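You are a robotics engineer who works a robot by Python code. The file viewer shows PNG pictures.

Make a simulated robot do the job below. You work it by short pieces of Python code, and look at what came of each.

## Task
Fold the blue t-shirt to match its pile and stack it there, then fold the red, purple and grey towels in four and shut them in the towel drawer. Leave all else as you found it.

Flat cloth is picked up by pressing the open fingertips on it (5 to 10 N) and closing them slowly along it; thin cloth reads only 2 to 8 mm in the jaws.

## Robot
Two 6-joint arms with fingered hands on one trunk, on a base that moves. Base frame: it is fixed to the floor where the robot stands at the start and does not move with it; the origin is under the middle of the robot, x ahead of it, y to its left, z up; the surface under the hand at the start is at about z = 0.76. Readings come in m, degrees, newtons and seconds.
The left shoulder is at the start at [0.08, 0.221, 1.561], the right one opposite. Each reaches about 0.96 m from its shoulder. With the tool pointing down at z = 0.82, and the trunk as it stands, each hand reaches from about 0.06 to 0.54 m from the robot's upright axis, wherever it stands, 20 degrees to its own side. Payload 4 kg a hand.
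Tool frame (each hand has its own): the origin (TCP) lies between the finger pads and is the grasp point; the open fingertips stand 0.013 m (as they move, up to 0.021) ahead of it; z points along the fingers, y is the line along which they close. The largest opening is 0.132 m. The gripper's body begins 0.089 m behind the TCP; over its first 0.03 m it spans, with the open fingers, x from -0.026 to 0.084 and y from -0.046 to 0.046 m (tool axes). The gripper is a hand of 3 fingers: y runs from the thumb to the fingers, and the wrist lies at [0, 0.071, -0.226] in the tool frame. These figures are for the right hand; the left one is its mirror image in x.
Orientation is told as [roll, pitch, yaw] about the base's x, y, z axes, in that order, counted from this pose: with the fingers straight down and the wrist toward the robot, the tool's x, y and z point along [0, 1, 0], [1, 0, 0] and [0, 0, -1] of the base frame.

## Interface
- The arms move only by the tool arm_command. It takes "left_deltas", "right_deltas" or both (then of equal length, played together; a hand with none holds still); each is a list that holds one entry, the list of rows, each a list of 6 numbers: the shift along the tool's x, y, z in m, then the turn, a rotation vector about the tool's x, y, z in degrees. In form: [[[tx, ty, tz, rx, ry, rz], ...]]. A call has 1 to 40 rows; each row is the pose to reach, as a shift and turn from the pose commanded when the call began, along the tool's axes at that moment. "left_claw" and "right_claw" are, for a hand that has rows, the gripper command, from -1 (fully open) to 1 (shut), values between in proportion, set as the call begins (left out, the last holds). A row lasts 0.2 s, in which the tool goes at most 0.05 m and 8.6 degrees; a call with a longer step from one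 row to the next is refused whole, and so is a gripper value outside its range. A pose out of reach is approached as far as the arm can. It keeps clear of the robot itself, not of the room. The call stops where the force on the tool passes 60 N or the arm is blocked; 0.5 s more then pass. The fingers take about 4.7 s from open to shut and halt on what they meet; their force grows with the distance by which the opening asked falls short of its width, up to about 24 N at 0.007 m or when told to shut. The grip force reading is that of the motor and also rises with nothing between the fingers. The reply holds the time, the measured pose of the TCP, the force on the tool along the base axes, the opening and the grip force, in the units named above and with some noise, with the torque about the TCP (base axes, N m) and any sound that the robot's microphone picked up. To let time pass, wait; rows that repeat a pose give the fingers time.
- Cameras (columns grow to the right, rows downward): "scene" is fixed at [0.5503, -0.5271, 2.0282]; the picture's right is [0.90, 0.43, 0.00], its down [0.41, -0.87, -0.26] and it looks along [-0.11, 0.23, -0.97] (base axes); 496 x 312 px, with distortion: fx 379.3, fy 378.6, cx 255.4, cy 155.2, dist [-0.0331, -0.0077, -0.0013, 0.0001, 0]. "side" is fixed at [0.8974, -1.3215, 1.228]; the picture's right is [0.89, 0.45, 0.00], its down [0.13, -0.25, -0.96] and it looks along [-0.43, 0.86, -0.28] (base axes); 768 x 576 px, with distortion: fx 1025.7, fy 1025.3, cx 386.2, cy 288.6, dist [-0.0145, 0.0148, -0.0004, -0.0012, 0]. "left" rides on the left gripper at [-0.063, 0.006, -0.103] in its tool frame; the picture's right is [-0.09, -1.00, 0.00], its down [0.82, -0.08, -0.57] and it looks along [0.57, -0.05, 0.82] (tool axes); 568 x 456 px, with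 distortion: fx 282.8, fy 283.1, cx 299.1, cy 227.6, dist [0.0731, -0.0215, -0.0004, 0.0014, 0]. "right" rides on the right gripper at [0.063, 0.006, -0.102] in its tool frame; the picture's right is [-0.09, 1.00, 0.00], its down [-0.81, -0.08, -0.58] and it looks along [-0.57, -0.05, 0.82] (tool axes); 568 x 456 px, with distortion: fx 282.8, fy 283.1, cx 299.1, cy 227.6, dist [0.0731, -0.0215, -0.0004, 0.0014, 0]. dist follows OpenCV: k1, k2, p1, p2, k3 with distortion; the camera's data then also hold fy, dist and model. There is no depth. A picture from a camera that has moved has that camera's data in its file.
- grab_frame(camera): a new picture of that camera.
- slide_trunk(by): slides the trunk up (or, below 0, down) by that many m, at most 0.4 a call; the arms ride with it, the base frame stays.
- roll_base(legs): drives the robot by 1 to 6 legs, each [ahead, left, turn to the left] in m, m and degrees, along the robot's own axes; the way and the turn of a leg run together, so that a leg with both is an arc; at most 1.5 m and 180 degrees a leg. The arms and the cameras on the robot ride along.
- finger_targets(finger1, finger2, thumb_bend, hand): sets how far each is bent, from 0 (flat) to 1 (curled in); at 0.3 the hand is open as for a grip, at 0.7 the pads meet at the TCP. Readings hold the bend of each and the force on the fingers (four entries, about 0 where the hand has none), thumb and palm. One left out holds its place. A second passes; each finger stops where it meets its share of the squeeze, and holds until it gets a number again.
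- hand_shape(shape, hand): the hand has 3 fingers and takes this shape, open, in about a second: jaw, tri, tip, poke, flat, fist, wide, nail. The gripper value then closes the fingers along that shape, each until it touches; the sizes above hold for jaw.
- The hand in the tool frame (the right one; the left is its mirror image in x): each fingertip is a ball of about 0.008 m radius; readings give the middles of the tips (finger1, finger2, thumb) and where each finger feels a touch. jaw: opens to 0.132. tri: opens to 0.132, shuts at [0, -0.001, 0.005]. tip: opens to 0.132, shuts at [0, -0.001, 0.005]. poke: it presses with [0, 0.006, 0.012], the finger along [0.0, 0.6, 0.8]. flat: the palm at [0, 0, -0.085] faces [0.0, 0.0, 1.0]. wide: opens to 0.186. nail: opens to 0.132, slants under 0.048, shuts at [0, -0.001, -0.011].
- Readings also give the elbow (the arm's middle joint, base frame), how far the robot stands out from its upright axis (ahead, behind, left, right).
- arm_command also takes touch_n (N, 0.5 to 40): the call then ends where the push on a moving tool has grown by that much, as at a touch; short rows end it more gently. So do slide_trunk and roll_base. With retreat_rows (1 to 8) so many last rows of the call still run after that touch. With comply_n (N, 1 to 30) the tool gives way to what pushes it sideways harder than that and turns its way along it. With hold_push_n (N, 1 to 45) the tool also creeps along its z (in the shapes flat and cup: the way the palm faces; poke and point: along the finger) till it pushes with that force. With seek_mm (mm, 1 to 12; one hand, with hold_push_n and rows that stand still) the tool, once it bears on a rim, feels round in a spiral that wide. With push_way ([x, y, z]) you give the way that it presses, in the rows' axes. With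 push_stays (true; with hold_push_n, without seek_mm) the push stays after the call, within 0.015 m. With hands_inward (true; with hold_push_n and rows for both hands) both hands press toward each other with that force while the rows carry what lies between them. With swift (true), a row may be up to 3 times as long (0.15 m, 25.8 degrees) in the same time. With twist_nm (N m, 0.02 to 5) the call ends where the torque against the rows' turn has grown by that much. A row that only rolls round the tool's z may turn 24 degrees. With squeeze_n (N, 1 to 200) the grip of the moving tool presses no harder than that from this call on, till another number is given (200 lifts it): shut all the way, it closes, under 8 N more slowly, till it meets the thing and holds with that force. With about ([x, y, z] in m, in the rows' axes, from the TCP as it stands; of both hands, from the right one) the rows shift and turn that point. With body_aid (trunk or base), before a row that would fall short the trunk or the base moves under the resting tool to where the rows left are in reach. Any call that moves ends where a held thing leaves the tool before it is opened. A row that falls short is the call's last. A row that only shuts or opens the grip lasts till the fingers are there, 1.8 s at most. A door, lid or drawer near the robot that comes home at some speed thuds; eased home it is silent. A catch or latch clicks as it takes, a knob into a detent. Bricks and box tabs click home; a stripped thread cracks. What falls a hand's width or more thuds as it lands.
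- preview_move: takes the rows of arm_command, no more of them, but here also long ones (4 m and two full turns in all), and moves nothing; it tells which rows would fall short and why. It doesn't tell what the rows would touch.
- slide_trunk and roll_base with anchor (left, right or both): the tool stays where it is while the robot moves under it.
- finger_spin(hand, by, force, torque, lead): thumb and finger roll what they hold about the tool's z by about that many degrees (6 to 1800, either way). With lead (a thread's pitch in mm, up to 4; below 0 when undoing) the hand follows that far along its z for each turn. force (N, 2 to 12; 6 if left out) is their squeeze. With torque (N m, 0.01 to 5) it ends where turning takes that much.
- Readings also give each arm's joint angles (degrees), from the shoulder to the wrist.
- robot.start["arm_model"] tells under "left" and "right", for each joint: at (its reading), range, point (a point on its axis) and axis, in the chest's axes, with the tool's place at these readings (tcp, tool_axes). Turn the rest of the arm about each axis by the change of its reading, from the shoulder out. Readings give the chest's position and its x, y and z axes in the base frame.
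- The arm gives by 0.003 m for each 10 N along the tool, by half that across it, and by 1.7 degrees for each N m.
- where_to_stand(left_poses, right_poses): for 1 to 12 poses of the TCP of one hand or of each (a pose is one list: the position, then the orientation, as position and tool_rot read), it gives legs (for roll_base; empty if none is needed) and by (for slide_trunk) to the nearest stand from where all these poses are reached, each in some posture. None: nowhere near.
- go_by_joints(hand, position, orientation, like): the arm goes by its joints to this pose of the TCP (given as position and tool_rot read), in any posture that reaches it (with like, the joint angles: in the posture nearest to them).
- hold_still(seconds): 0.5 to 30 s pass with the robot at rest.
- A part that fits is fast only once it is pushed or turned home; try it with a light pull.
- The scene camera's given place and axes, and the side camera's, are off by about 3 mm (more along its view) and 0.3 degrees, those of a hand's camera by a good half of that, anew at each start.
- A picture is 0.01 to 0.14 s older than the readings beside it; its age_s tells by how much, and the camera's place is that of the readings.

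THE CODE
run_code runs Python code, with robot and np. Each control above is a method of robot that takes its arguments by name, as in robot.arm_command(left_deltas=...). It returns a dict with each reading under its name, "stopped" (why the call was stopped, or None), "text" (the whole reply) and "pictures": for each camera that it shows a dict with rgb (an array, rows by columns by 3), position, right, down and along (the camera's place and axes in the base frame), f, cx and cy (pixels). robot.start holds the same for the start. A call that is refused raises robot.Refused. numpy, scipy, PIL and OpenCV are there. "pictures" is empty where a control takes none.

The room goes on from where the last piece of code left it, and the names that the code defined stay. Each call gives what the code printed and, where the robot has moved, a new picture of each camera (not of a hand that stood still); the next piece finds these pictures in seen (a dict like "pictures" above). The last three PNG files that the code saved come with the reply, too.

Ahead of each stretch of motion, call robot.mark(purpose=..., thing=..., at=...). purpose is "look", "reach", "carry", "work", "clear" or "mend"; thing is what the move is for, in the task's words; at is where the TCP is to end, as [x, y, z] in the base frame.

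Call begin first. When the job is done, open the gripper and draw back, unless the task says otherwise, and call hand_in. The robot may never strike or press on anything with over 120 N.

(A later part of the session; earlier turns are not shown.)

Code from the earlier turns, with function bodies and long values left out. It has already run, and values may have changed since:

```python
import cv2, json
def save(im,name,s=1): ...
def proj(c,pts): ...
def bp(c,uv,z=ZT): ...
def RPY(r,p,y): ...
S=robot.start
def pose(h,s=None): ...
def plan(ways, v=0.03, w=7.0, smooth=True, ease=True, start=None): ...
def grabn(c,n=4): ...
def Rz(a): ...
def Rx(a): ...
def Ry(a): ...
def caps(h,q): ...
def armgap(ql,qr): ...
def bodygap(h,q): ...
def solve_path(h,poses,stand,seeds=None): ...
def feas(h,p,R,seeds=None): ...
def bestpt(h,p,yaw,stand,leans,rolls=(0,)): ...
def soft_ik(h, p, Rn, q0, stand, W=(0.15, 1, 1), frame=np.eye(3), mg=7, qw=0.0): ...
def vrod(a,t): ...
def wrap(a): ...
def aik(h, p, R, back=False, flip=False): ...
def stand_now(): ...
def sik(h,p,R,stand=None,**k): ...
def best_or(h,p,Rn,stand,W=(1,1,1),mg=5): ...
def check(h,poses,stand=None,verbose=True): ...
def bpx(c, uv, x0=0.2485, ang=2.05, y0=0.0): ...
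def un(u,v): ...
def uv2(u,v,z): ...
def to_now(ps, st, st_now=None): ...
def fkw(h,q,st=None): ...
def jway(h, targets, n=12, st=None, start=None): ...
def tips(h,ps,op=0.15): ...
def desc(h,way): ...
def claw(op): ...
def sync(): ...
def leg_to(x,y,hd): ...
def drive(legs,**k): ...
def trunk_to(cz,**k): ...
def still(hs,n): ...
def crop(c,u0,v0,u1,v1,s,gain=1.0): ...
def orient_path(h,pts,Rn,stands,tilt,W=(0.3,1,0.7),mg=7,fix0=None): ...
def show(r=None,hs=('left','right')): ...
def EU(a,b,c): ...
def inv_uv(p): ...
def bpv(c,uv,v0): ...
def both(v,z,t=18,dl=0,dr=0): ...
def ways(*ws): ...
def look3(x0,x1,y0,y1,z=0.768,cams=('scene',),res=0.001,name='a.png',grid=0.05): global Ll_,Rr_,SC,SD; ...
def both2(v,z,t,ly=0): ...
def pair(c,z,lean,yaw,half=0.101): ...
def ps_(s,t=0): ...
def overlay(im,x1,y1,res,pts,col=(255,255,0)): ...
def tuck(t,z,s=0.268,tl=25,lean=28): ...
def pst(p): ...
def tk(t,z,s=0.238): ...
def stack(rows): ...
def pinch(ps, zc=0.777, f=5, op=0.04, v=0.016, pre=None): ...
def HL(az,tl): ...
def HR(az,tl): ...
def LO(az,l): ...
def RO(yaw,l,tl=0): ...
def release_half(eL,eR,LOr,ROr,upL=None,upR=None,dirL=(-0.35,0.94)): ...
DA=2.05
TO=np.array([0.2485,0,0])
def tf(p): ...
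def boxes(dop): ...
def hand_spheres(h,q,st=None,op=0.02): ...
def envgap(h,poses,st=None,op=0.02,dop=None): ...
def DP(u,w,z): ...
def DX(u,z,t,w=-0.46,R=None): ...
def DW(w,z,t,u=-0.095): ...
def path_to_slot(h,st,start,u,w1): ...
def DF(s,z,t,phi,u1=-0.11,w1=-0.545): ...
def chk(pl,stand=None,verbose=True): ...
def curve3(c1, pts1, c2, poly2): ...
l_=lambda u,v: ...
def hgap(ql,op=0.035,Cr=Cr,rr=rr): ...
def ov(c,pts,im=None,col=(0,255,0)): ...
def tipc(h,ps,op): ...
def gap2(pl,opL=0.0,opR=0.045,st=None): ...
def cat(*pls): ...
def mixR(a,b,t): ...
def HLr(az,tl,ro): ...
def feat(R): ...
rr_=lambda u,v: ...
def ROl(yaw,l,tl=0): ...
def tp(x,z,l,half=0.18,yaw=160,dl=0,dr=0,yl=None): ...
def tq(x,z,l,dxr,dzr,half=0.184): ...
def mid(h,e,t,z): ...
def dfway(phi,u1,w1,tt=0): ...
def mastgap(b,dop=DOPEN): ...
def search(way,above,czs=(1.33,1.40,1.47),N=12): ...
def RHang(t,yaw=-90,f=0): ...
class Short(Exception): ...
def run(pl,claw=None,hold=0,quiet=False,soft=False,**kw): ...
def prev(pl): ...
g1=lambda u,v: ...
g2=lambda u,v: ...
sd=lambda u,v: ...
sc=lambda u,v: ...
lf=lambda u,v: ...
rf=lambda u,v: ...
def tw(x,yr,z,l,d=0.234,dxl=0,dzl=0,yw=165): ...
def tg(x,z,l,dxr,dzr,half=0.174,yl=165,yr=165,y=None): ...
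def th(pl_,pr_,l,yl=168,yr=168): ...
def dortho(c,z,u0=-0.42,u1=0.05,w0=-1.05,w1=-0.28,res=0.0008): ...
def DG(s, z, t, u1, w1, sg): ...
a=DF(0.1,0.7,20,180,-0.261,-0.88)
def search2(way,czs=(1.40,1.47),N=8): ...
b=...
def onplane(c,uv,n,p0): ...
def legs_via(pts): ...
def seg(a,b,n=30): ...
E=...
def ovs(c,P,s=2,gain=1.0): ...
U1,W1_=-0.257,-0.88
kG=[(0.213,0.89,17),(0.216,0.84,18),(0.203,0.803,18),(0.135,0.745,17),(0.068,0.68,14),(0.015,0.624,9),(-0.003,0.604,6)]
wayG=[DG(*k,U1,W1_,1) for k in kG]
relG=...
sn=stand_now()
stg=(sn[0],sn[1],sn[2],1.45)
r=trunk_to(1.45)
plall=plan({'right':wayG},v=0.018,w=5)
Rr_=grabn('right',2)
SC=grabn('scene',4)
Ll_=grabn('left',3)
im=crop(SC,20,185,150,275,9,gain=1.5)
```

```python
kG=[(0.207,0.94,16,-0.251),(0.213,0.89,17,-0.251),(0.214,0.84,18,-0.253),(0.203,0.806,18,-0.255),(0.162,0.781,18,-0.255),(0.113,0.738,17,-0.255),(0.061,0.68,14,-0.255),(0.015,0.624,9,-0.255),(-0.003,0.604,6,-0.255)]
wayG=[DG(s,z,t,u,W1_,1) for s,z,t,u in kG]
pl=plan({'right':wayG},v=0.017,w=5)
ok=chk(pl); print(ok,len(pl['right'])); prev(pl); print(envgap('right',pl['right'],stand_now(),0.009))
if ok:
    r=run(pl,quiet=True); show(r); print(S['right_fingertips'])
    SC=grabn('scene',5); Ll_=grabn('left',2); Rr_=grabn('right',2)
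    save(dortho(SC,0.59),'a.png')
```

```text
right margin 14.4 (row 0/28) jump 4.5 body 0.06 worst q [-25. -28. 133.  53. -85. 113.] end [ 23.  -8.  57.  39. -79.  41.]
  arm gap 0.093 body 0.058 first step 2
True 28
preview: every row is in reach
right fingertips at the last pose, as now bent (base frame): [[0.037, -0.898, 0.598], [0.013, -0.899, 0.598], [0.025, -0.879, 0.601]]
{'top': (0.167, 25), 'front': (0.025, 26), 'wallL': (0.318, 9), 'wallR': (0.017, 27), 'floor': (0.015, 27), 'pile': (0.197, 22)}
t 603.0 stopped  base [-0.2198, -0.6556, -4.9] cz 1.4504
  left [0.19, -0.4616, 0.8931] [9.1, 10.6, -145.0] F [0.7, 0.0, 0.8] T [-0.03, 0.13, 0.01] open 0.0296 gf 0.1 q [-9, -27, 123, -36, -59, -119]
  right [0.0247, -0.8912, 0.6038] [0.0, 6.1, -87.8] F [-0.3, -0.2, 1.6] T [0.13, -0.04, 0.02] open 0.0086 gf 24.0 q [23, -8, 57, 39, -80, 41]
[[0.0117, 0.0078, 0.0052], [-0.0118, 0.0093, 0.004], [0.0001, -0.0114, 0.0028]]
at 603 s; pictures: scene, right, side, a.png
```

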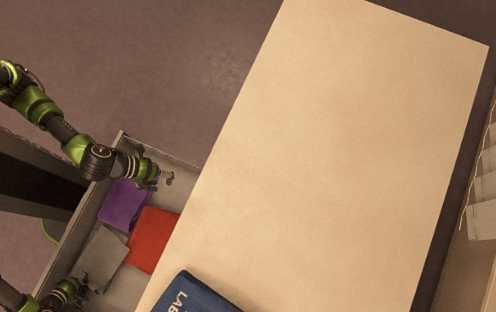

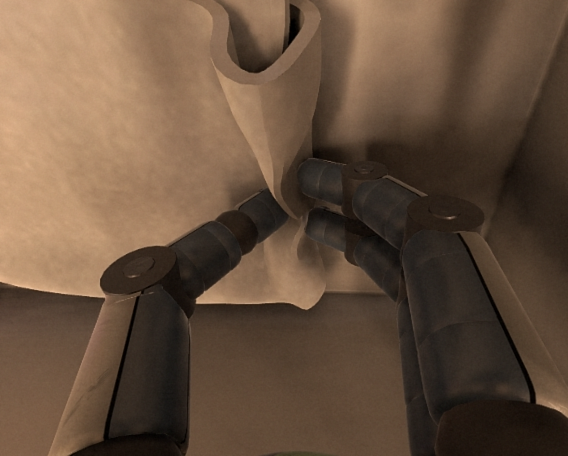

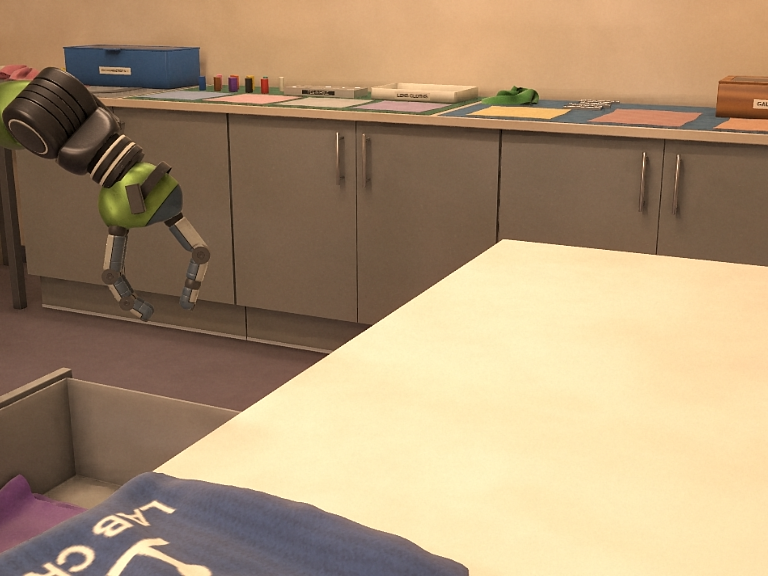

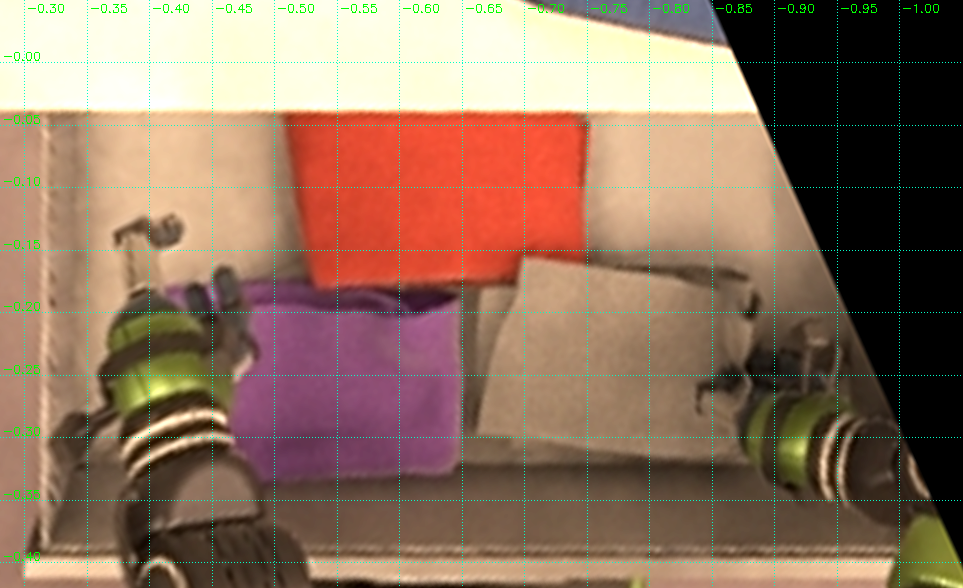

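```python
SC=grabn('scene',10); Ll_=grabn('left',4); Rr_=grabn('right',4)
a=dortho(SC,0.59,u0=-0.36,u1=-0.1,w0=-0.98,w1=-0.58,res=0.0005)
b=dortho(Ll_,0.59,u0=-0.36,u1=-0.1,w0=-0.98,w1=-0.58,res=0.0005)
save(np.hstack([a,np.clip(b/1.3,0,255).astype(np.uint8)]),'a.png')
save(crop(Ll_,0,40,200,300,4,gain=1.2),'b.png')
save(crop(Rr_,0,0,568,456,2,gain=1.5),'c.png')
```

```text
Traceback (most recent call last):
  File "code231", line 2, in <module>
    a=dortho(SC,0.59,u0=-0.36,u1=-0.1,w0=-0.98,w1=-0.58,res=0.0005)
  File "code213", line 12, in dortho
    im[r,::3]=(0,255,200); cv2.putText(im,'%.2f'%u,(2,r-2),0,0.4,(0,255,0))
    ~~^^^^^^^
IndexError: index 600 is out of bounds for axis 0 with size 520
at 603 s; pictures: none, as the robot has not moved
```

```python
def dortho(c,z,u0=-0.42,u1=0.05,w0=-1.05,w1=-0.28,res=0.0008,gain=1.5):
    us=np.arange(u1,u0,-res); ws=np.arange(w1,w0,-res)
    W,U=np.meshgrid(ws,us); P=(np.c_[U.ravel(),W.ravel(),np.zeros(U.size)]@Rz(DA).T)+TO+[0,0,z]
    uv=proj(c,P).reshape(U.shape+(2,)).astype(np.float32)
    im=cv2.remap(np.ascontiguousarray(c['rgb']).astype(np.uint8),uv[...,0],uv[...,1],cv2.INTER_CUBIC)
    im=np.clip(im*float(gain),0,255).astype(np.uint8)
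    for u in np.arange(-0.4,0.05,0.05):
        r=int((u1-u)/res)
        if 0<=r<im.shape[0]: im[r,::6]=(0,255,200); cv2.putText(im,'%.2f'%u,(2,r-2),0,0.4,(0,255,0))
    for w in np.arange(-1.0,-0.29,0.05):
        cc=int((w1-w)/res)
        if 0<=cc<im.shape[1]: im[::6,cc]=(0,255,200); cv2.putText(im,'%.2f'%w,(cc+2,12),0,0.4,(0,255,0))
    return im
a=dortho(SC,0.59,u0=-0.36,u1=-0.1,w0=-0.98,w1=-0.58,res=0.0005,gain=1.8)
b=dortho(Ll_,0.59,u0=-0.36,u1=-0.1,w0=-0.98,w1=-0.58,res=0.0005,gain=1.2)
save(np.hstack([a,b]),'a.png')
save(crop(Ll_,0,40,200,300,4,gain=1.2),'b.png')
save(crop(Rr_,0,0,568,456,2,gain=1.5),'c.png')
```

```text
at 603 s; pictures: a.png, b.png, c.png
```

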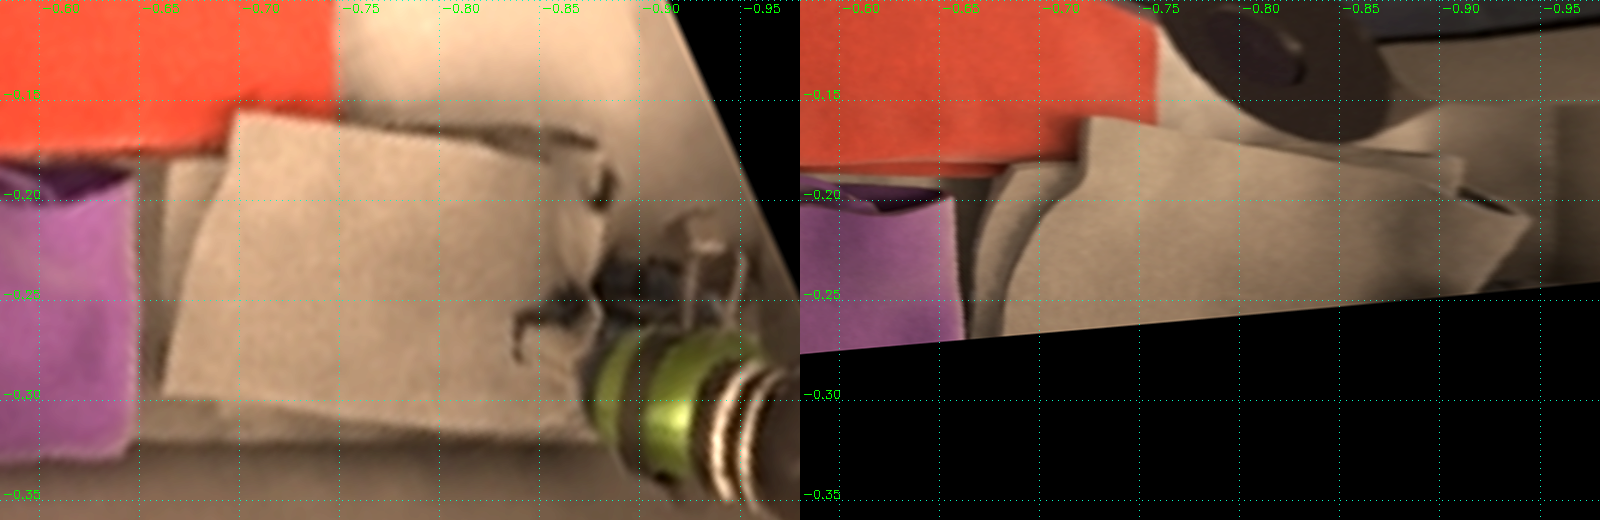

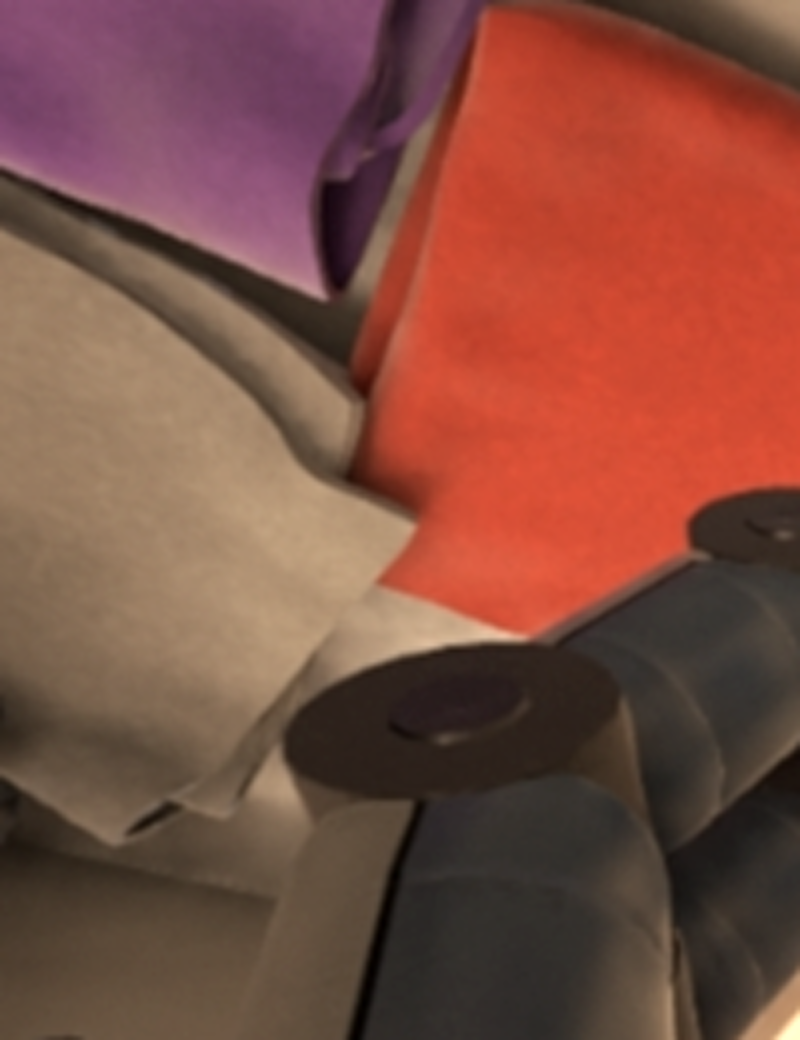

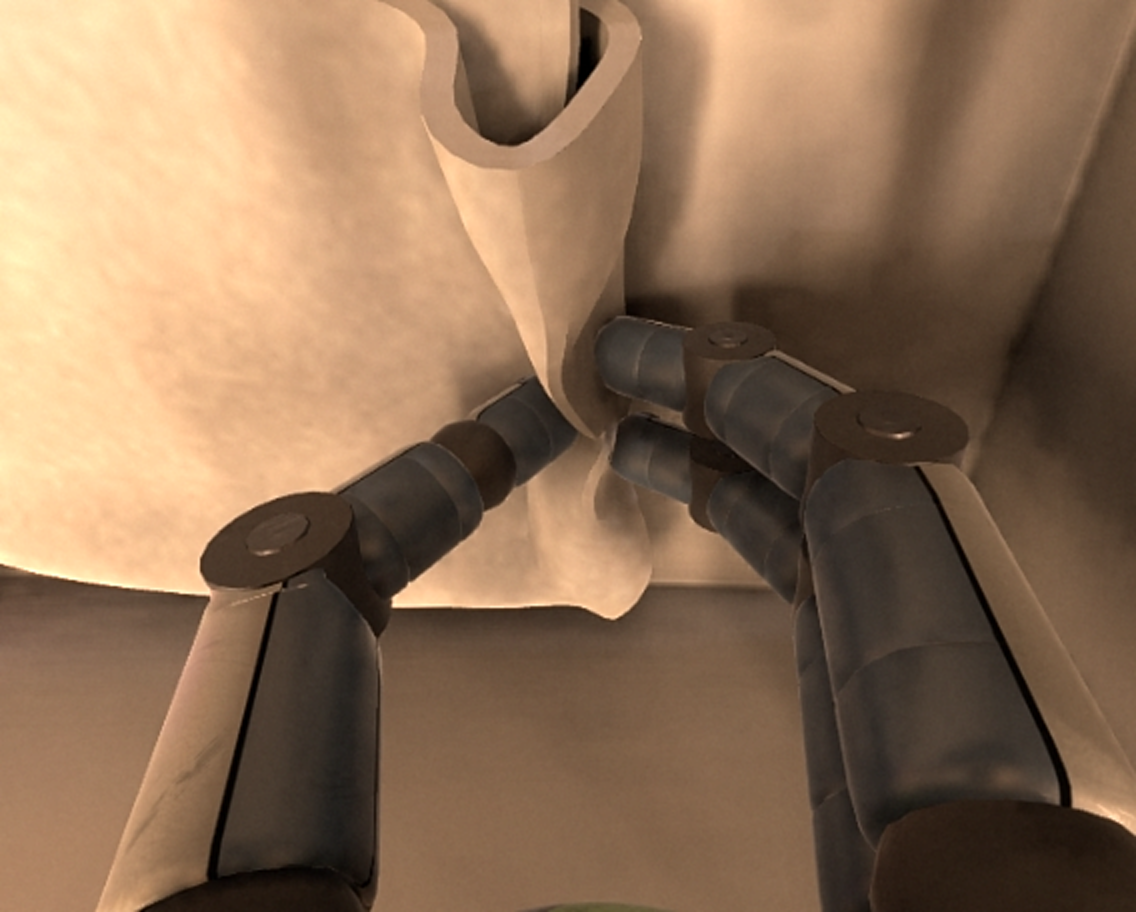

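```python
print(tf(bp(Rr_,[(505,178),(530,110),(400,292)],0.575)))
sn=stand_now(); print(sn)
res=[]
for back in (0,0.06,0.12,0.18):
  for cz in (1.45,1.38):
    st=(sn[0]-back,sn[1],sn[2],cz)
    for w in (-0.68,-0.78):
      for yaw in (-90,-70,-45,-20,0):
        for l0,l1 in ((20,50),(30,55),(40,55),(50,55),(55,65),(65,70)):
            us=np.linspace(-0.395,-0.005,7)
            ps=[(DP(u,w,0.69),Rz(DA)@Ry(-(l0+(l1-l0)*f))@RPY(0,0,yaw)) for u,f in zip(us,np.linspace(0,1,7))]
            q,m=sik('right',np.array([p for p,R in ps]),np.array([R for p,R in ps]),st)
            if m.min()<12 or np.abs(q[:,4]).min()<18 or np.abs(np.diff(q,axis=0)).max()>30: continue
            bg=min(bodygap('right',x) for x in q[:3])
            if bg>0.04: res.append((back,cz,w,yaw,l0,l1,round(m.min()),round(bg,3),q[0].round(0),q[-1].round(0)))
print(len(res))
for b in (0,0.06,0.12,0.18):
    for o in sorted([r_ for r_ in res if r_[0]==b],key=lambda a:-min(a[6],30)-200*min(a[7],0.08))[:7]: print(o)
```

```text
[[-0.2584 -0.9725  0.575 ]
 [-0.2295 -0.9723  0.575 ]
 [-0.3352 -0.9363  0.575 ]]
(-0.2212, -0.6563, -4.9, 1.4504)
78
(0, 1.45, -0.78, 0, 20, 50, 30, np.float64(0.048), array([-73., -36.,  97.,  19., -71.,  58.]), array([-22.,  -1.,  64.,  -3., -54.,  17.]))
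(0, 1.45, -0.78, -20, 20, 50, 27, np.float64(0.062), array([-68., -39.,  97.,  26., -59.,  65.]), array([-18.,  -2.,  65.,  13., -50.,  18.]))
(0, 1.38, -0.78, 0, 20, 50, 25, np.float64(0.049), array([-73., -41., 112.,  19., -80.,  61.]), array([-22.,  -6.,  83.,  -3., -67.,  16.]))
(0, 1.38, -0.78, -20, 20, 50, 22, np.float64(0.062), array([-68., -44., 113.,  24., -68.,  69.]), array([-18.,  -7.,  83.,  12., -63.,  21.]))
(0.06, 1.45, -0.78, -20, 20, 50, 30, np.float64(0.113), array([-39., -33.,  96.,  22., -72.,  41.]), array([-16.,   8.,  52.,  15., -48.,  15.]))
(0.06, 1.45, -0.78, 0, 20, 50, 30, np.float64(0.101), array([-47., -31.,  95.,  13., -80.,  36.]), array([-20.,   9.,  52.,  -3., -51.,  14.]))
(0.06, 1.45, -0.78, -45, 20, 50, 29, np.float64(0.102), array([-30., -36.,  96.,  33., -62.,  47.]), array([-12.,   8.,  51.,  38., -44.,  13.]))
(0.06, 1.45, -0.78, -20, 30, 55, 29, np.float64(0.077), array([-55., -37.,  96.,  18., -56.,  55.]), array([-17.,   7.,  52.,  15., -41.,  13.]))
(0.06, 1.38, -0.68, -20, 20, 50, 36, np.float64(0.066), array([-66., -28., 106.,  23., -77.,  72.]), array([-30.,   7.,  68.,   8., -59.,  34.]))
(0.06, 1.45, -0.78, -45, 30, 55, 27, np.float64(0.089), array([-47., -39.,  95.,  32., -42.,  56.]), array([-13.,   7.,  49.,  43., -38.,   6.]))
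(0.06, 1.38, -0.78, -20, 20, 50, 27, np.float64(0.113), array([-39., -39., 111.,  21., -82.,  45.]), array([-16.,   2.,  74.,  12., -63.,  19.]))
(0.12, 1.38, -0.68, -90, 20, 50, 30, np.float64(0.083), array([-57., -33., 104.,  24., -31., 117.]), array([-23.,  11.,  52.,  76., -28.,  27.]))
(0.12, 1.38, -0.68, -70, 20, 50, 32, np.float64(0.106), array([-52., -31., 105.,  31., -49.,  93.]), array([-23.,  12.,  54.,  51., -36.,  35.]))
(0.12, 1.38, -0.68, -45, 20, 50, 33, np.float64(0.12), array([-50., -27., 104.,  29., -68.,  75.]), array([-24.,  14.,  55.,  28., -47.,  35.]))
(0.12, 1.38, -0.68, -45, 30, 55, 33, np.float64(0.08), array([-60., -30., 105.,  21., -55.,  81.]), array([-25.,  13.,  55.,  29., -41.,  32.]))
(0.12, 1.38, -0.68, -20, 20, 50, 31, np.float64(0.117), array([-52., -23., 103.,  22., -84.,  60.]), array([-27.,  17.,  54.,  10., -56.,  30.]))
(0.12, 1.38, -0.68, -20, 30, 55, 32, np.float64(0.085), array([-61., -26., 104.,  15., -73.,  67.]), array([-28.,  15.,  55.,   8., -50.,  30.]))
(0.12, 1.38, -0.68, 0, 30, 55, 30, np.float64(0.081), array([-64., -23., 103.,   9., -85.,  56.]), array([-31.,  17.,  52.,  -7., -56.,  27.]))
(0.18, 1.38, -0.78, -20, 30, 55, 21, np.float64(0.107), array([-25., -28., 105.,  15., -81.,  31.]), array([-14.,  23.,  43.,  14., -48.,  12.]))
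(0.18, 1.38, -0.78, -20, 40, 55, 21, np.float64(0.106), array([-29., -33., 105.,  12., -67.,  33.]), array([-14.,  23.,  43.,  14., -48.,  12.]))
(0.18, 1.38, -0.78, -20, 50, 55, 21, np.float64(0.107), array([-36., -36., 103.,   7., -51.,  40.]), array([-14.,  23.,  43.,  14., -48.,  12.]))
(0.18, 1.38, -0.78, -45, 30, 55, 20, np.float64(0.096), array([-17., -31., 105.,  28., -72.,  40.]), array([-11.,  22.,  42.,  38., -44.,  12.]))
(0.18, 1.38, -0.78, -45, 40, 55, 20, np.float64(0.097), array([-20., -35., 104.,  29., -57.,  35.]), array([-11.,  22.,  42.,  38., -44.,  12.]))
(0.18, 1.38, -0.78, -45, 50, 55, 20, np.float64(0.097), array([-25., -37., 101.,  31., -41.,  32.]), array([-11.,  22.,  42.,  38., -44.,  12.]))
(0.18, 1.38, -0.78, -20, 55, 65, 20, np.float64(0.102), array([-41., -37., 101.,   2., -43.,  46.]), array([-14.,  20.,  42.,  17., -35.,   8.]))
at 603 s; pictures: none, as the robot has not moved
```

```python
res=[]
for back in (0.08,0.1,0.12,0.14):
  for cz in (1.45,):
    st=(sn[0]-back,sn[1],sn[2],cz)
    for w in (-0.70,-0.73,-0.76):
      for yaw in (-80,-70,-60,-50):
        for l0,l1 in ((30,48),(35,48),(40,48),(35,55),(45,50)):
            us=np.linspace(-0.395,-0.008,7)
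            ps=[(DP(u,w,0.695),Rz(DA)@Ry(-(l0+(l1-l0)*f))@RPY(0,0,yaw)) for u,f in zip(us,np.linspace(0,1,7))]
            q,m=sik('right',np.array([p for p,R in ps]),np.array([R for p,R in ps]),st)
            if m.min()<10 or np.abs(q[:,4]).min()<18 or np.abs(np.diff(q,axis=0)).max()>30: continue
            bg=min(bodygap('right',x) for x in q[:3])
            if bg>0.045: res.append((back,cz,w,yaw,l0,l1,round(m.min()),round(bg,3),q[0].round(0),q[-1].round(0)))
print(len(res))
for w in (-0.70,-0.73,-0.76):
    for o in sorted([r_ for r_ in res if r_[2]==w],key=lambda a:-min(a[6],25)-200*min(a[7],0.07)-0.3*a[4]+0.1*a[3])[:6]: print(o)
```

```text
34
(0.08, 1.45, -0.7, -50, 30, 48, 22, np.float64(0.05), array([-70., -31.,  92.,  21., -36.,  91.]), array([-23.,  14.,  44.,  40., -38.,  25.]))
(0.08, 1.45, -0.7, -60, 30, 48, 21, np.float64(0.046), array([-72., -32.,  92.,  18., -27., 102.]), array([-22.,  13.,  43.,  52., -34.,  22.]))
(0.1, 1.45, -0.7, -50, 30, 48, 14, np.float64(0.07), array([-62., -30.,  92.,  25., -39.,  81.]), array([-22.,  18.,  36.,  43., -36.,  21.]))
(0.1, 1.45, -0.7, -60, 30, 48, 13, np.float64(0.065), array([-63., -31.,  91.,  26., -31.,  88.]), array([-21.,  18.,  35.,  55., -34.,  18.]))
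(0.1, 1.45, -0.7, -70, 30, 48, 12, np.float64(0.059), array([-66., -31.,  90.,  23., -22., 100.]), array([-21.,  18.,  34.,  69., -31.,  12.]))
(0.1, 1.45, -0.7, -50, 35, 48, 14, np.float64(0.05), array([-69., -30.,  91.,  16., -32.,  92.]), array([-22.,  18.,  36.,  43., -36.,  21.]))
(0.08, 1.45, -0.73, -50, 30, 48, 24, np.float64(0.068), array([-62., -34.,  94.,  26., -37.,  78.]), array([-19.,  12.,  46.,  41., -40.,  21.]))
(0.08, 1.45, -0.73, -60, 30, 48, 23, np.float64(0.066), array([-64., -35.,  93.,  28., -28.,  86.]), array([-18.,  12.,  45.,  52., -38.,  19.]))
(0.1, 1.45, -0.73, -50, 35, 48, 17, np.float64(0.069), array([-61., -34.,  92.,  23., -33.,  78.]), array([-18.,  17.,  39.,  43., -39.,  18.]))
(0.1, 1.45, -0.73, -60, 35, 48, 16, np.float64(0.067), array([-62., -34.,  91.,  25., -24.,  85.]), array([-17.,  16.,  38.,  54., -37.,  16.]))
(0.1, 1.45, -0.73, -60, 30, 48, 16, np.float64(0.086), array([-54., -34.,  92.,  34., -34.,  73.]), array([-17.,  16.,  38.,  54., -37.,  16.]))
(0.1, 1.45, -0.73, -50, 30, 48, 17, np.float64(0.088), array([-53., -33.,  93.,  30., -41.,  69.]), array([-18.,  17.,  39.,  43., -39.,  18.]))
(0.08, 1.45, -0.76, -50, 35, 48, 25, np.float64(0.073), array([-60., -38.,  93.,  26., -30.,  74.]), array([-14.,  11.,  47.,  41., -43.,  18.]))
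(0.08, 1.45, -0.76, -70, 30, 48, 23, np.float64(0.091), array([-51., -39.,  93.,  45., -25.,  68.]), array([-13.,  10.,  45.,  63., -39.,  14.]))
(0.08, 1.45, -0.76, -60, 30, 48, 24, np.float64(0.092), array([-48., -38.,  94.,  39., -34.,  64.]), array([-13.,  11.,  46.,  52., -41.,  16.]))
(0.08, 1.45, -0.76, -50, 30, 48, 25, np.float64(0.092), array([-48., -37.,  95.,  33., -41.,  61.]), array([-14.,  11.,  47.,  41., -43.,  18.]))
(0.08, 1.45, -0.76, -50, 35, 55, 23, np.float64(0.073), array([-60., -38.,  93.,  26., -30.,  74.]), array([-15.,  10.,  45.,  49., -35.,   7.]))
(0.1, 1.45, -0.76, -60, 35, 48, 18, np.float64(0.095), array([-47., -37.,  92.,  40., -30.,  59.]), array([-13.,  15.,  40.,  54., -40.,  13.]))
at 603 s; pictures: none, as the robot has not moved
```

```python
relG=[(-0.003,0.604,6),(-0.003,0.605,6),(-0.004,0.606,5.5),(-0.007,0.610,5),(-0.011,0.617,4),(-0.015,0.627,3),(-0.017,0.642,2),(-0.016,0.662,1)]
pl1={'right':[DG(s,z,t,-0.255,W1_,1) for s,z,t in relG]}
def RP(l,yaw): return Rz(DA)@Ry(-l)@RPY(0,0,yaw)
preP=(DP(-0.32,-0.76,0.79),RP(27,-68))
pl2=plan({'right':[DG(-0.005,0.72,0,-0.255,W1_,1),(DP(-0.27,-0.84,0.78),RP(10,-82)),preP]},v=0.025,w=6,start={'right':pl1['right'][-1]})
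pl=cat(pl1,pl2)
ok=chk(pl); print(ok,len(pl['right'])); prev(pl); print(envgap('right',pl['right'],stand_now(),0.032))
```

```text
right margin 19.8 (row 18/19) jump 19.9 body 0.02 worst q [-48. -46. 115.  33. -41.  81.] end [-48. -46. 115.  33. -41.  81.]
  arm gap 0.218 body 0.022 first step 1
True 19
preview: right hand would fall short: row 12, 13, 14, 15, 16, 17, 18, 19 (row 12: the arm would meet the robot's body; short by 0.023 m and 4.0 degrees; another posture of the arm reaches the last pose; with body_aid the robot looks for a place from which the rows are in reach)
right fingertips at the last p
{'top': (0.167, 6), 'front': (0.025, 0), 'wallL': (0.367, 18), 'wallR': (0.011, 6), 'floor': (0.014, 0), 'pile': (0.197, 9)}
at 603 s; pictures: scene, side
```

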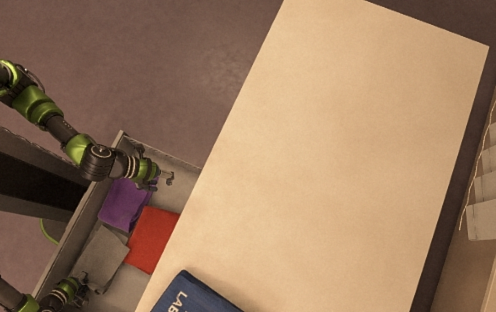

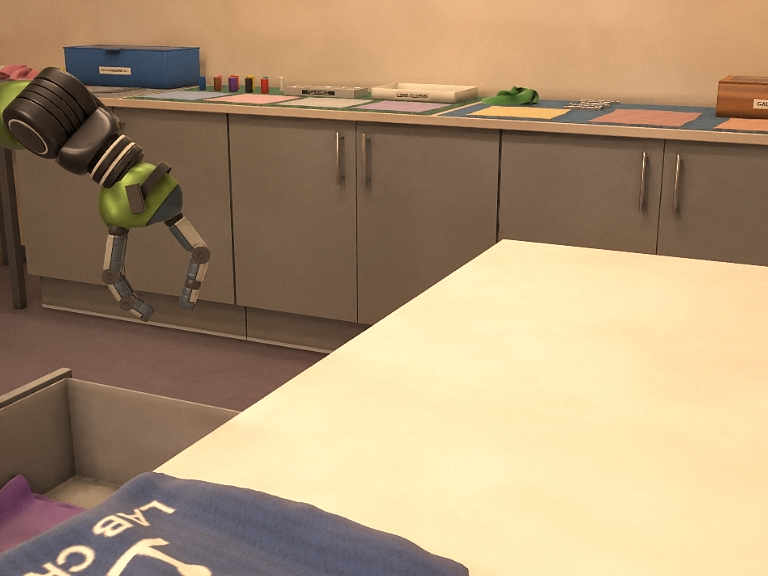

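```python
q,m=sik('right',np.array([p for p,R in pl['right']]),np.array([R for p,R in pl['right']]))
for x,ps in zip(q,pl['right']): print(tf(ps[0][None])[0].round(3),x.round(0),round(bodygap('right',x),3))
out=[]
for u in (-0.25,-0.28,-0.31):
  for w in (-0.82,-0.76,-0.70):
    for yaw in (-85,-68,-50):
      for l in (0,10,20,28):
        q,m=sik('right',DP(u,w,0.775),RP(l,yaw)); out.append((u,w,yaw,l,round(m[0]),round(bodygap('right',q[0]),3),q[0].round(0)))
for o in out:
    if o[5]>0.06 and o[0]<-0.26: print(o)
```

```text
[-0.255 -0.883  0.604] [ 23.  -8.  57.  39. -79.  41.] 0.11
[-0.255 -0.883  0.605] [ 23.  -8.  57.  39. -80.  42.] 0.109
[-0.255 -0.884  0.606] [ 23.  -8.  58.  39. -80.  42.] 0.107
[-0.255 -0.887  0.61 ] [ 23.  -9.  60.  38. -80.  43.] 0.104
[-0.255 -0.891  0.617] [ 23. -10.  63.  37. -81.  44.] 0.097
[-0.255 -0.895  0.627] [ 24. -12.  67.  36. -82.  45.] 0.088
[-0.255 -0.897  0.642] [ 23. -14.  72.  36. -84.  48.] 0.077
[-0.255 -0.896  0.662] [ 22. -16.  78.  35. -86.  51.] 0.064
[-0.255 -0.895  0.674] [ 22. -18.  82.  35. -87.  52.] 0.058
[-0.255 -0.891  0.698] [ 20. -20.  88.  35. -90.  56.] 0.048
[-0.255 -0.885  0.722] [ 18. -22.  94.  36. -91.  59.] 0.04
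[-0.257 -0.875  0.744] [ 17. -26. 100.  36. -92.  58.] 0.029
[-0.262 -0.861  0.763] [ 15. -29. 106.  37. -92.  57.] 0.022
[-0.269 -0.844  0.779] [ 11. -33. 110.  38. -89.  57.] 0.024
[-0.277 -0.826  0.784] [  5. -37. 112.  39. -83.  54.] 0.036
[-0.289 -0.806  0.787] [ -3. -41. 114.  40. -75.  54.] 0.065
[-0.302 -0.786  0.789] [-17. -44. 115.  41. -62.  58.] 0.101
[-0.314 -0.768  0.79 ] [-37. -46. 115.  38. -48.  71.] 0.105
[-0.32 -0.76  0.79] [-48. -46. 115.  33. -41.  81.] 0.088
(-0.28, -0.82, -68, 0, 16, np.float64(0.062), array([ -1., -27., 107.,  35., -99.,  62.]))
(-0.28, -0.82, -50, 0, 8, np.float64(0.074), array([  -5.,  -25.,  105.,   30., -107.,   50.]))
(-0.28, -0.82, -50, 10, 17, np.float64(0.068), array([ -4., -31., 109.,  29., -98.,  44.]))
(-0.28, -0.82, -50, 20, 29, np.float64(0.066), array([ -3., -36., 112.,  29., -86.,  36.]))
(-0.28, -0.82, -50, 28, 26, np.float64(0.062), array([ -2., -40., 112.,  30., -77.,  29.]))
(-0.28, -0.76, -85, 0, 36, np.float64(0.103), array([-19., -30., 108.,  41., -77.,  88.]))
(-0.28, -0.76, -85, 10, 31, np.float64(0.109), array([-22., -35., 110.,  42., -65.,  82.]))
(-0.28, -0.76, -85, 20, 26, np.float64(0.117), array([-28., -40., 110.,  43., -50.,  76.]))
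(-0.28, -0.76, -85, 28, 23, np.float64(0.115), array([-36., -43., 109.,  45., -35.,  73.]))
(-0.28, -0.76, -68, 0, 27, np.float64(0.104), array([-19., -27., 106.,  39., -88.,  76.]))
(-0.28, -0.76, -68, 10, 33, np.float64(0.108), array([-22., -33., 110.,  38., -77.,  71.]))
(-0.28, -0.76, -68, 20, 28, np.float64(0.115), array([-27., -38., 111.,  38., -63.,  66.]))
(-0.28, -0.76, -68, 28, 25, np.float64(0.121), array([-33., -41., 110.,  38., -50.,  65.]))
(-0.28, -0.76, -50, 0, 16, np.float64(0.107), array([-21., -24., 105.,  36., -99.,  64.]))
(-0.28, -0.76, -50, 10, 27, np.float64(0.112), array([-24., -30., 109.,  34., -88.,  60.]))
(-0.28, -0.76, -50, 20, 31, np.float64(0.117), array([-29., -35., 111.,  32., -74.,  58.]))
(-0.28, -0.76, -50, 28, 27, np.float64(0.122), array([-35., -39., 111.,  30., -62.,  58.]))
(-0.28, -0.7, -85, 0, 39, np.float64(0.123), array([-36., -27., 106.,  40., -67., 102.]))
(-0.28, -0.7, -85, 10, 34, np.float64(0.123), array([-43., -32., 109.,  36., -53., 101.]))
(-0.28, -0.7, -85, 20, 31, np.float64(0.093), array([-53., -35., 109.,  29., -38., 106.]))
(-0.28, -0.7, -85, 28, 29, np.float64(0.062), array([-63., -37., 107.,  13., -26., 121.]))
(-0.28, -0.7, -68, 0, 36, np.float64(0.122), array([-35., -24., 105.,  41., -79.,  88.]))
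(-0.28, -0.7, -68, 10, 37, np.float64(0.124), array([-41., -29., 108.,  37., -67.,  87.]))
(-0.28, -0.7, -68, 20, 33, np.float64(0.11), array([-49., -33., 109.,  32., -53.,  89.]))
(-0.28, -0.7, -68, 28, 30, np.float64(0.078), array([-58., -36., 108.,  24., -40.,  95.]))
(-0.28, -0.7, -50, 0, 24, np.float64(0.122), array([-35., -21., 102.,  39., -91.,  76.]))
(-0.28, -0.7, -50, 10, 35, np.float64(0.123), array([-40., -26., 107.,  35., -80.,  75.]))
(-0.28, -0.7, -50, 20, 36, np.float64(0.121), array([-48., -30., 109.,  30., -67.,  76.]))
(-0.28, -0.7, -50, 28, 33, np.float64(0.089), array([-56., -33., 109.,  24., -55.,  81.]))
(-0.31, -0.82, -50, 0, 9, np.float64(0.069), array([  -4.,  -29.,  108.,   30., -106.,   49.]))
(-0.31, -0.82, -50, 10, 19, np.float64(0.066), array([ -4., -35., 111.,  29., -96.,  42.]))
(-0.31, -0.82, -50, 20, 25, np.float64(0.062), array([ -2., -41., 113.,  29., -84.,  34.]))
(-0.31, -0.76, -85, 0, 32, np.float64(0.107), array([-21., -34., 110.,  42., -74.,  88.]))
(-0.31, -0.76, -85, 10, 27, np.float64(0.115), array([-26., -39., 112.,  42., -60.,  83.]))
(-0.31, -0.76, -85, 20, 22, np.float64(0.113), array([-36., -44., 111.,  43., -42.,  81.]))
(-0.31, -0.76, -85, 28, 20, np.float64(0.083), array([-53., -46., 110.,  34., -23.,  95.]))
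(-0.31, -0.76, -68, 0, 29, np.float64(0.108), array([-21., -31., 109.,  40., -86.,  76.]))
(-0.31, -0.76, -68, 10, 29, np.float64(0.113), array([-25., -37., 112.,  39., -73.,  72.]))
(-0.31, -0.76, -68, 20, 25, np.float64(0.121), array([-33., -41., 112.,  38., -57.,  70.]))
(-0.31, -0.76, -68, 28, 22, np.float64(0.095), array([-45., -44., 111.,  36., -41.,  75.]))
(-0.31, -0.76, -50, 0, 19, np.float64(0.111), array([-23., -28., 107.,  36., -96.,  65.]))
(-0.31, -0.76, -50, 10, 31, np.float64(0.116), array([-27., -34., 111.,  34., -84.,  62.]))
(-0.31, -0.76, -50, 20, 27, np.float64(0.122), array([-34., -39., 112.,  32., -69.,  62.]))
(-0.31, -0.76, -50, 28, 24, np.float64(0.098), array([-44., -42., 112.,  29., -55.,  66.]))
(-0.31, -0.7, -85, 0, 35, np.float64(0.123), array([-41., -31., 108.,  40., -62., 105.]))
(-0.31, -0.7, -85, 10, 31, np.float64(0.103), array([-50., -35., 110.,  34., -48., 108.]))
(-0.31, -0.7, -85, 20, 28, np.float64(0.063), array([-63., -38., 110.,  20., -32., 121.]))
(-0.31, -0.7, -68, 0, 38, np.float64(0.123), array([-39., -28., 107.,  41., -75.,  91.]))
(-0.31, -0.7, -68, 10, 34, np.float64(0.121), array([-47., -32., 110.,  37., -62.,  91.]))
(-0.31, -0.7, -68, 20, 30, np.float64(0.08), array([-58., -36., 110.,  29., -47.,  97.]))
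(-0.31, -0.7, -50, 0, 27, np.float64(0.123), array([-39., -24., 105.,  40., -88.,  78.]))
(-0.31, -0.7, -50, 10, 37, np.float64(0.122), array([-46., -29., 109.,  35., -76.,  78.]))
(-0.31, -0.7, -50, 20, 32, np.float64(0.092), array([-55., -34., 110.,  29., -62.,  82.]))
at 603 s; pictures: none, as the robot has not moved
```

```python
preP=(DP(-0.31,-0.755,0.775),RP(26,-68))
relG=[(-0.003,0.604,6),(-0.003,0.605,6),(-0.004,0.606,5.5),(-0.007,0.610,5),(-0.011,0.617,4),(-0.015,0.627,3),(-0.016,0.641,2),(-0.012,0.658,1)]
pl1={'right':[DG(s,z,t,-0.255,W1_,1) for s,z,t in relG]}
pl2=plan({'right':[(DP(-0.252,-0.865,0.682),RP(2,-84)),(DP(-0.255,-0.81,0.715),RP(8,-75)),(DP(-0.275,-0.77,0.757),RP(17,-70)),preP]},v=0.024,w=6,start={'right':pl1['right'][-1]})
pl=cat(pl1,pl2)
ok=chk(pl); print(ok,len(pl['right'])); pv=prev(pl); eg=envgap('right',pl['right'],stand_now(),0.032); print(eg)
if ok and 'every row is in reach' in pv['text'] and min(v[0] for v in eg.values())>0.008:
    robot.mark(purpose='clear',thing='grey towel',at=[float(v) for v in preP[0]])
    r=run(pl,claw={'right':claw(0.032)},quiet=True); show(r)
    SC=grabn('scene',8); Ll_=grabn('left',2); Rr_=grabn('right',2)
    save(dortho(SC,0.59),'a.png')
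```

```text
right margin 22.7 (row 17/18) jump 11.9 body 0.06 worst q [-44. -43. 111.  35. -44.  76.] end [-44. -43. 111.  35. -44.  76.]
  arm gap 0.212 body 0.055 first step 1
True 18
preview: every row is in reach
right fingertips at the last pose, as now bent (base frame): [[-0.019, -0.768, 0.776], [-0.039, -0.778, 0.767], [-0.037, -0.754, 0.77]]
{'top': (0.167, 6), 'front': (0.025, 0), 'wallL': (0.358, 17), 'wallR': (0.012, 6), 'floor': (0.014, 0), 'pile': (0.197, 8)}
t 608.0 stopped  base [-0.2197, -0.6556, -4.9] cz 1.4503
  left [0.1894, -0.4622, 0.8934] [9.1, 10.6, -144.9] F [0.9, 0.1, 0.5] T [-0.04, 0.14, 0.01] open 0.0296 gf 0.2 q [-10, -27, 123, -37, -59, -119]
  right [-0.0346, -0.7648, 0.775] [24.4, -9.3, -68.0] F [0.7, -0.7, -0.4] T [0.12, 0.07, 0.04] open 0.0324 gf 0.0 q [-47, -43, 112, 34, -42, 79]
at 608 s; pictures: scene, right, side, a.png
```

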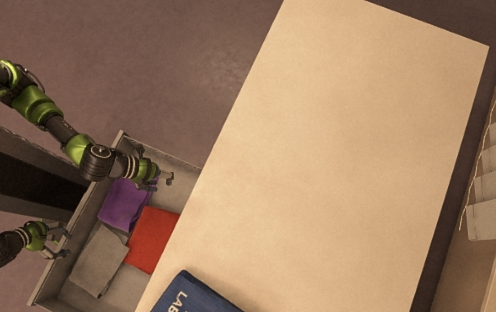

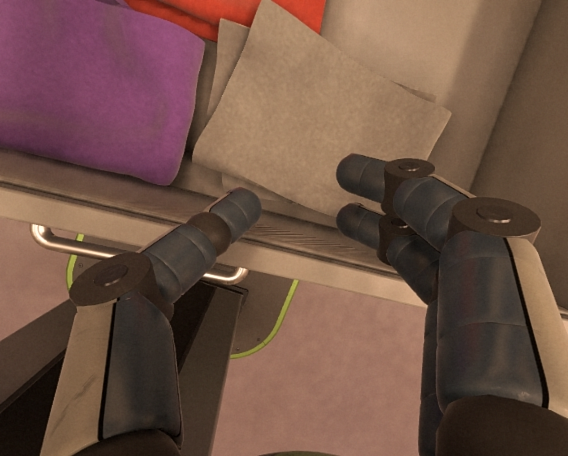

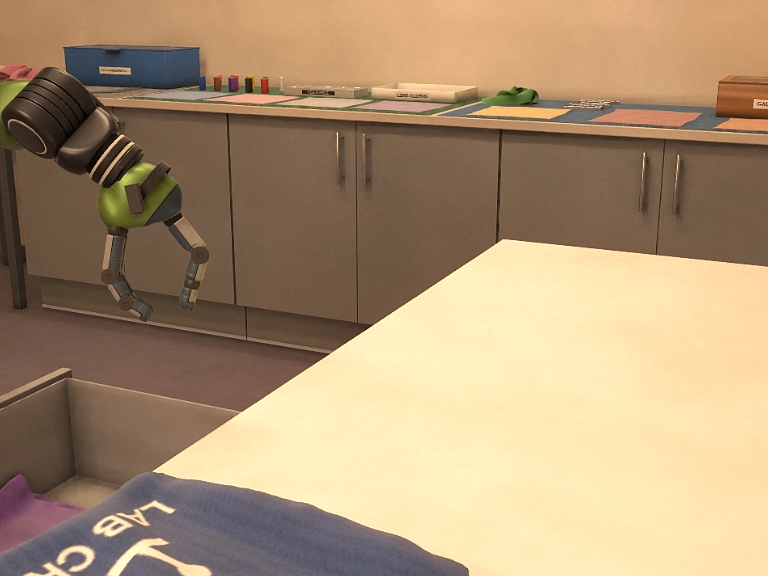

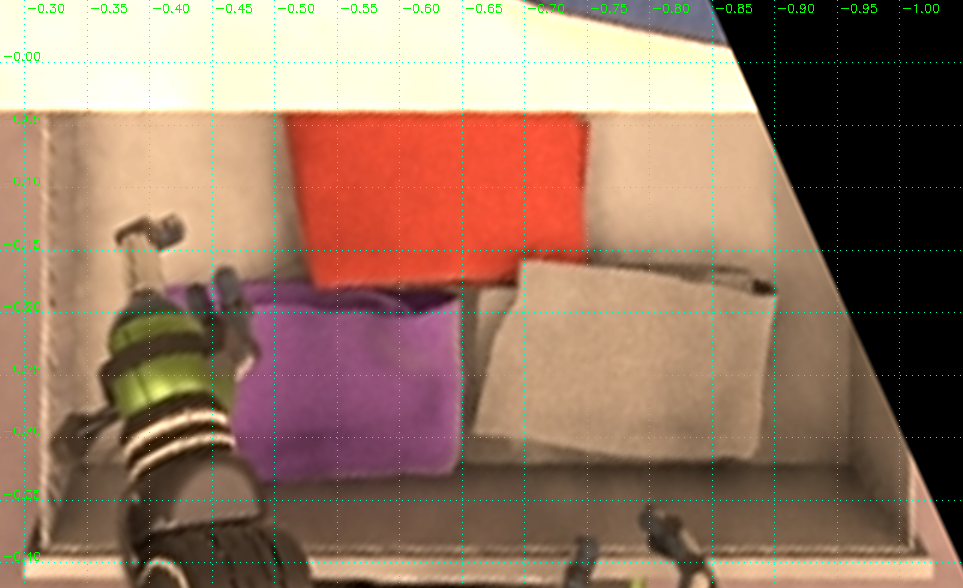

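```python
Rr_=grabn('right',5); Ll_=grabn('left',4)
save(crop(Rr_,0,0,500,320,3,gain=1.3),'b.png')
a=dortho(Rr_,0.59,u0=-0.37,u1=-0.1,w0=-0.99,w1=-0.40,res=0.0005,gain=1.4)
save(a,'a.png')
save(crop(Ll_,0,0,300,300,3.2,gain=1.15),'c.png')
print('front outer top edge',tf(bp(Rr_,[(30,222),(300,279),(400,300)],0.727)))
print('handle',tf(bp(Rr_,[(45,243),(238,280)],0.639)))
```

```text
front outer top edge [[-0.3549 -0.6267  0.727 ]
 [-0.3551 -0.7724  0.727 ]
 [-0.3543 -0.8401  0.727 ]]
handle [[-0.3979 -0.5812  0.639 ]
 [-0.397  -0.7357  0.639 ]]
at 608 s; pictures: b.png, a.png, c.png
```

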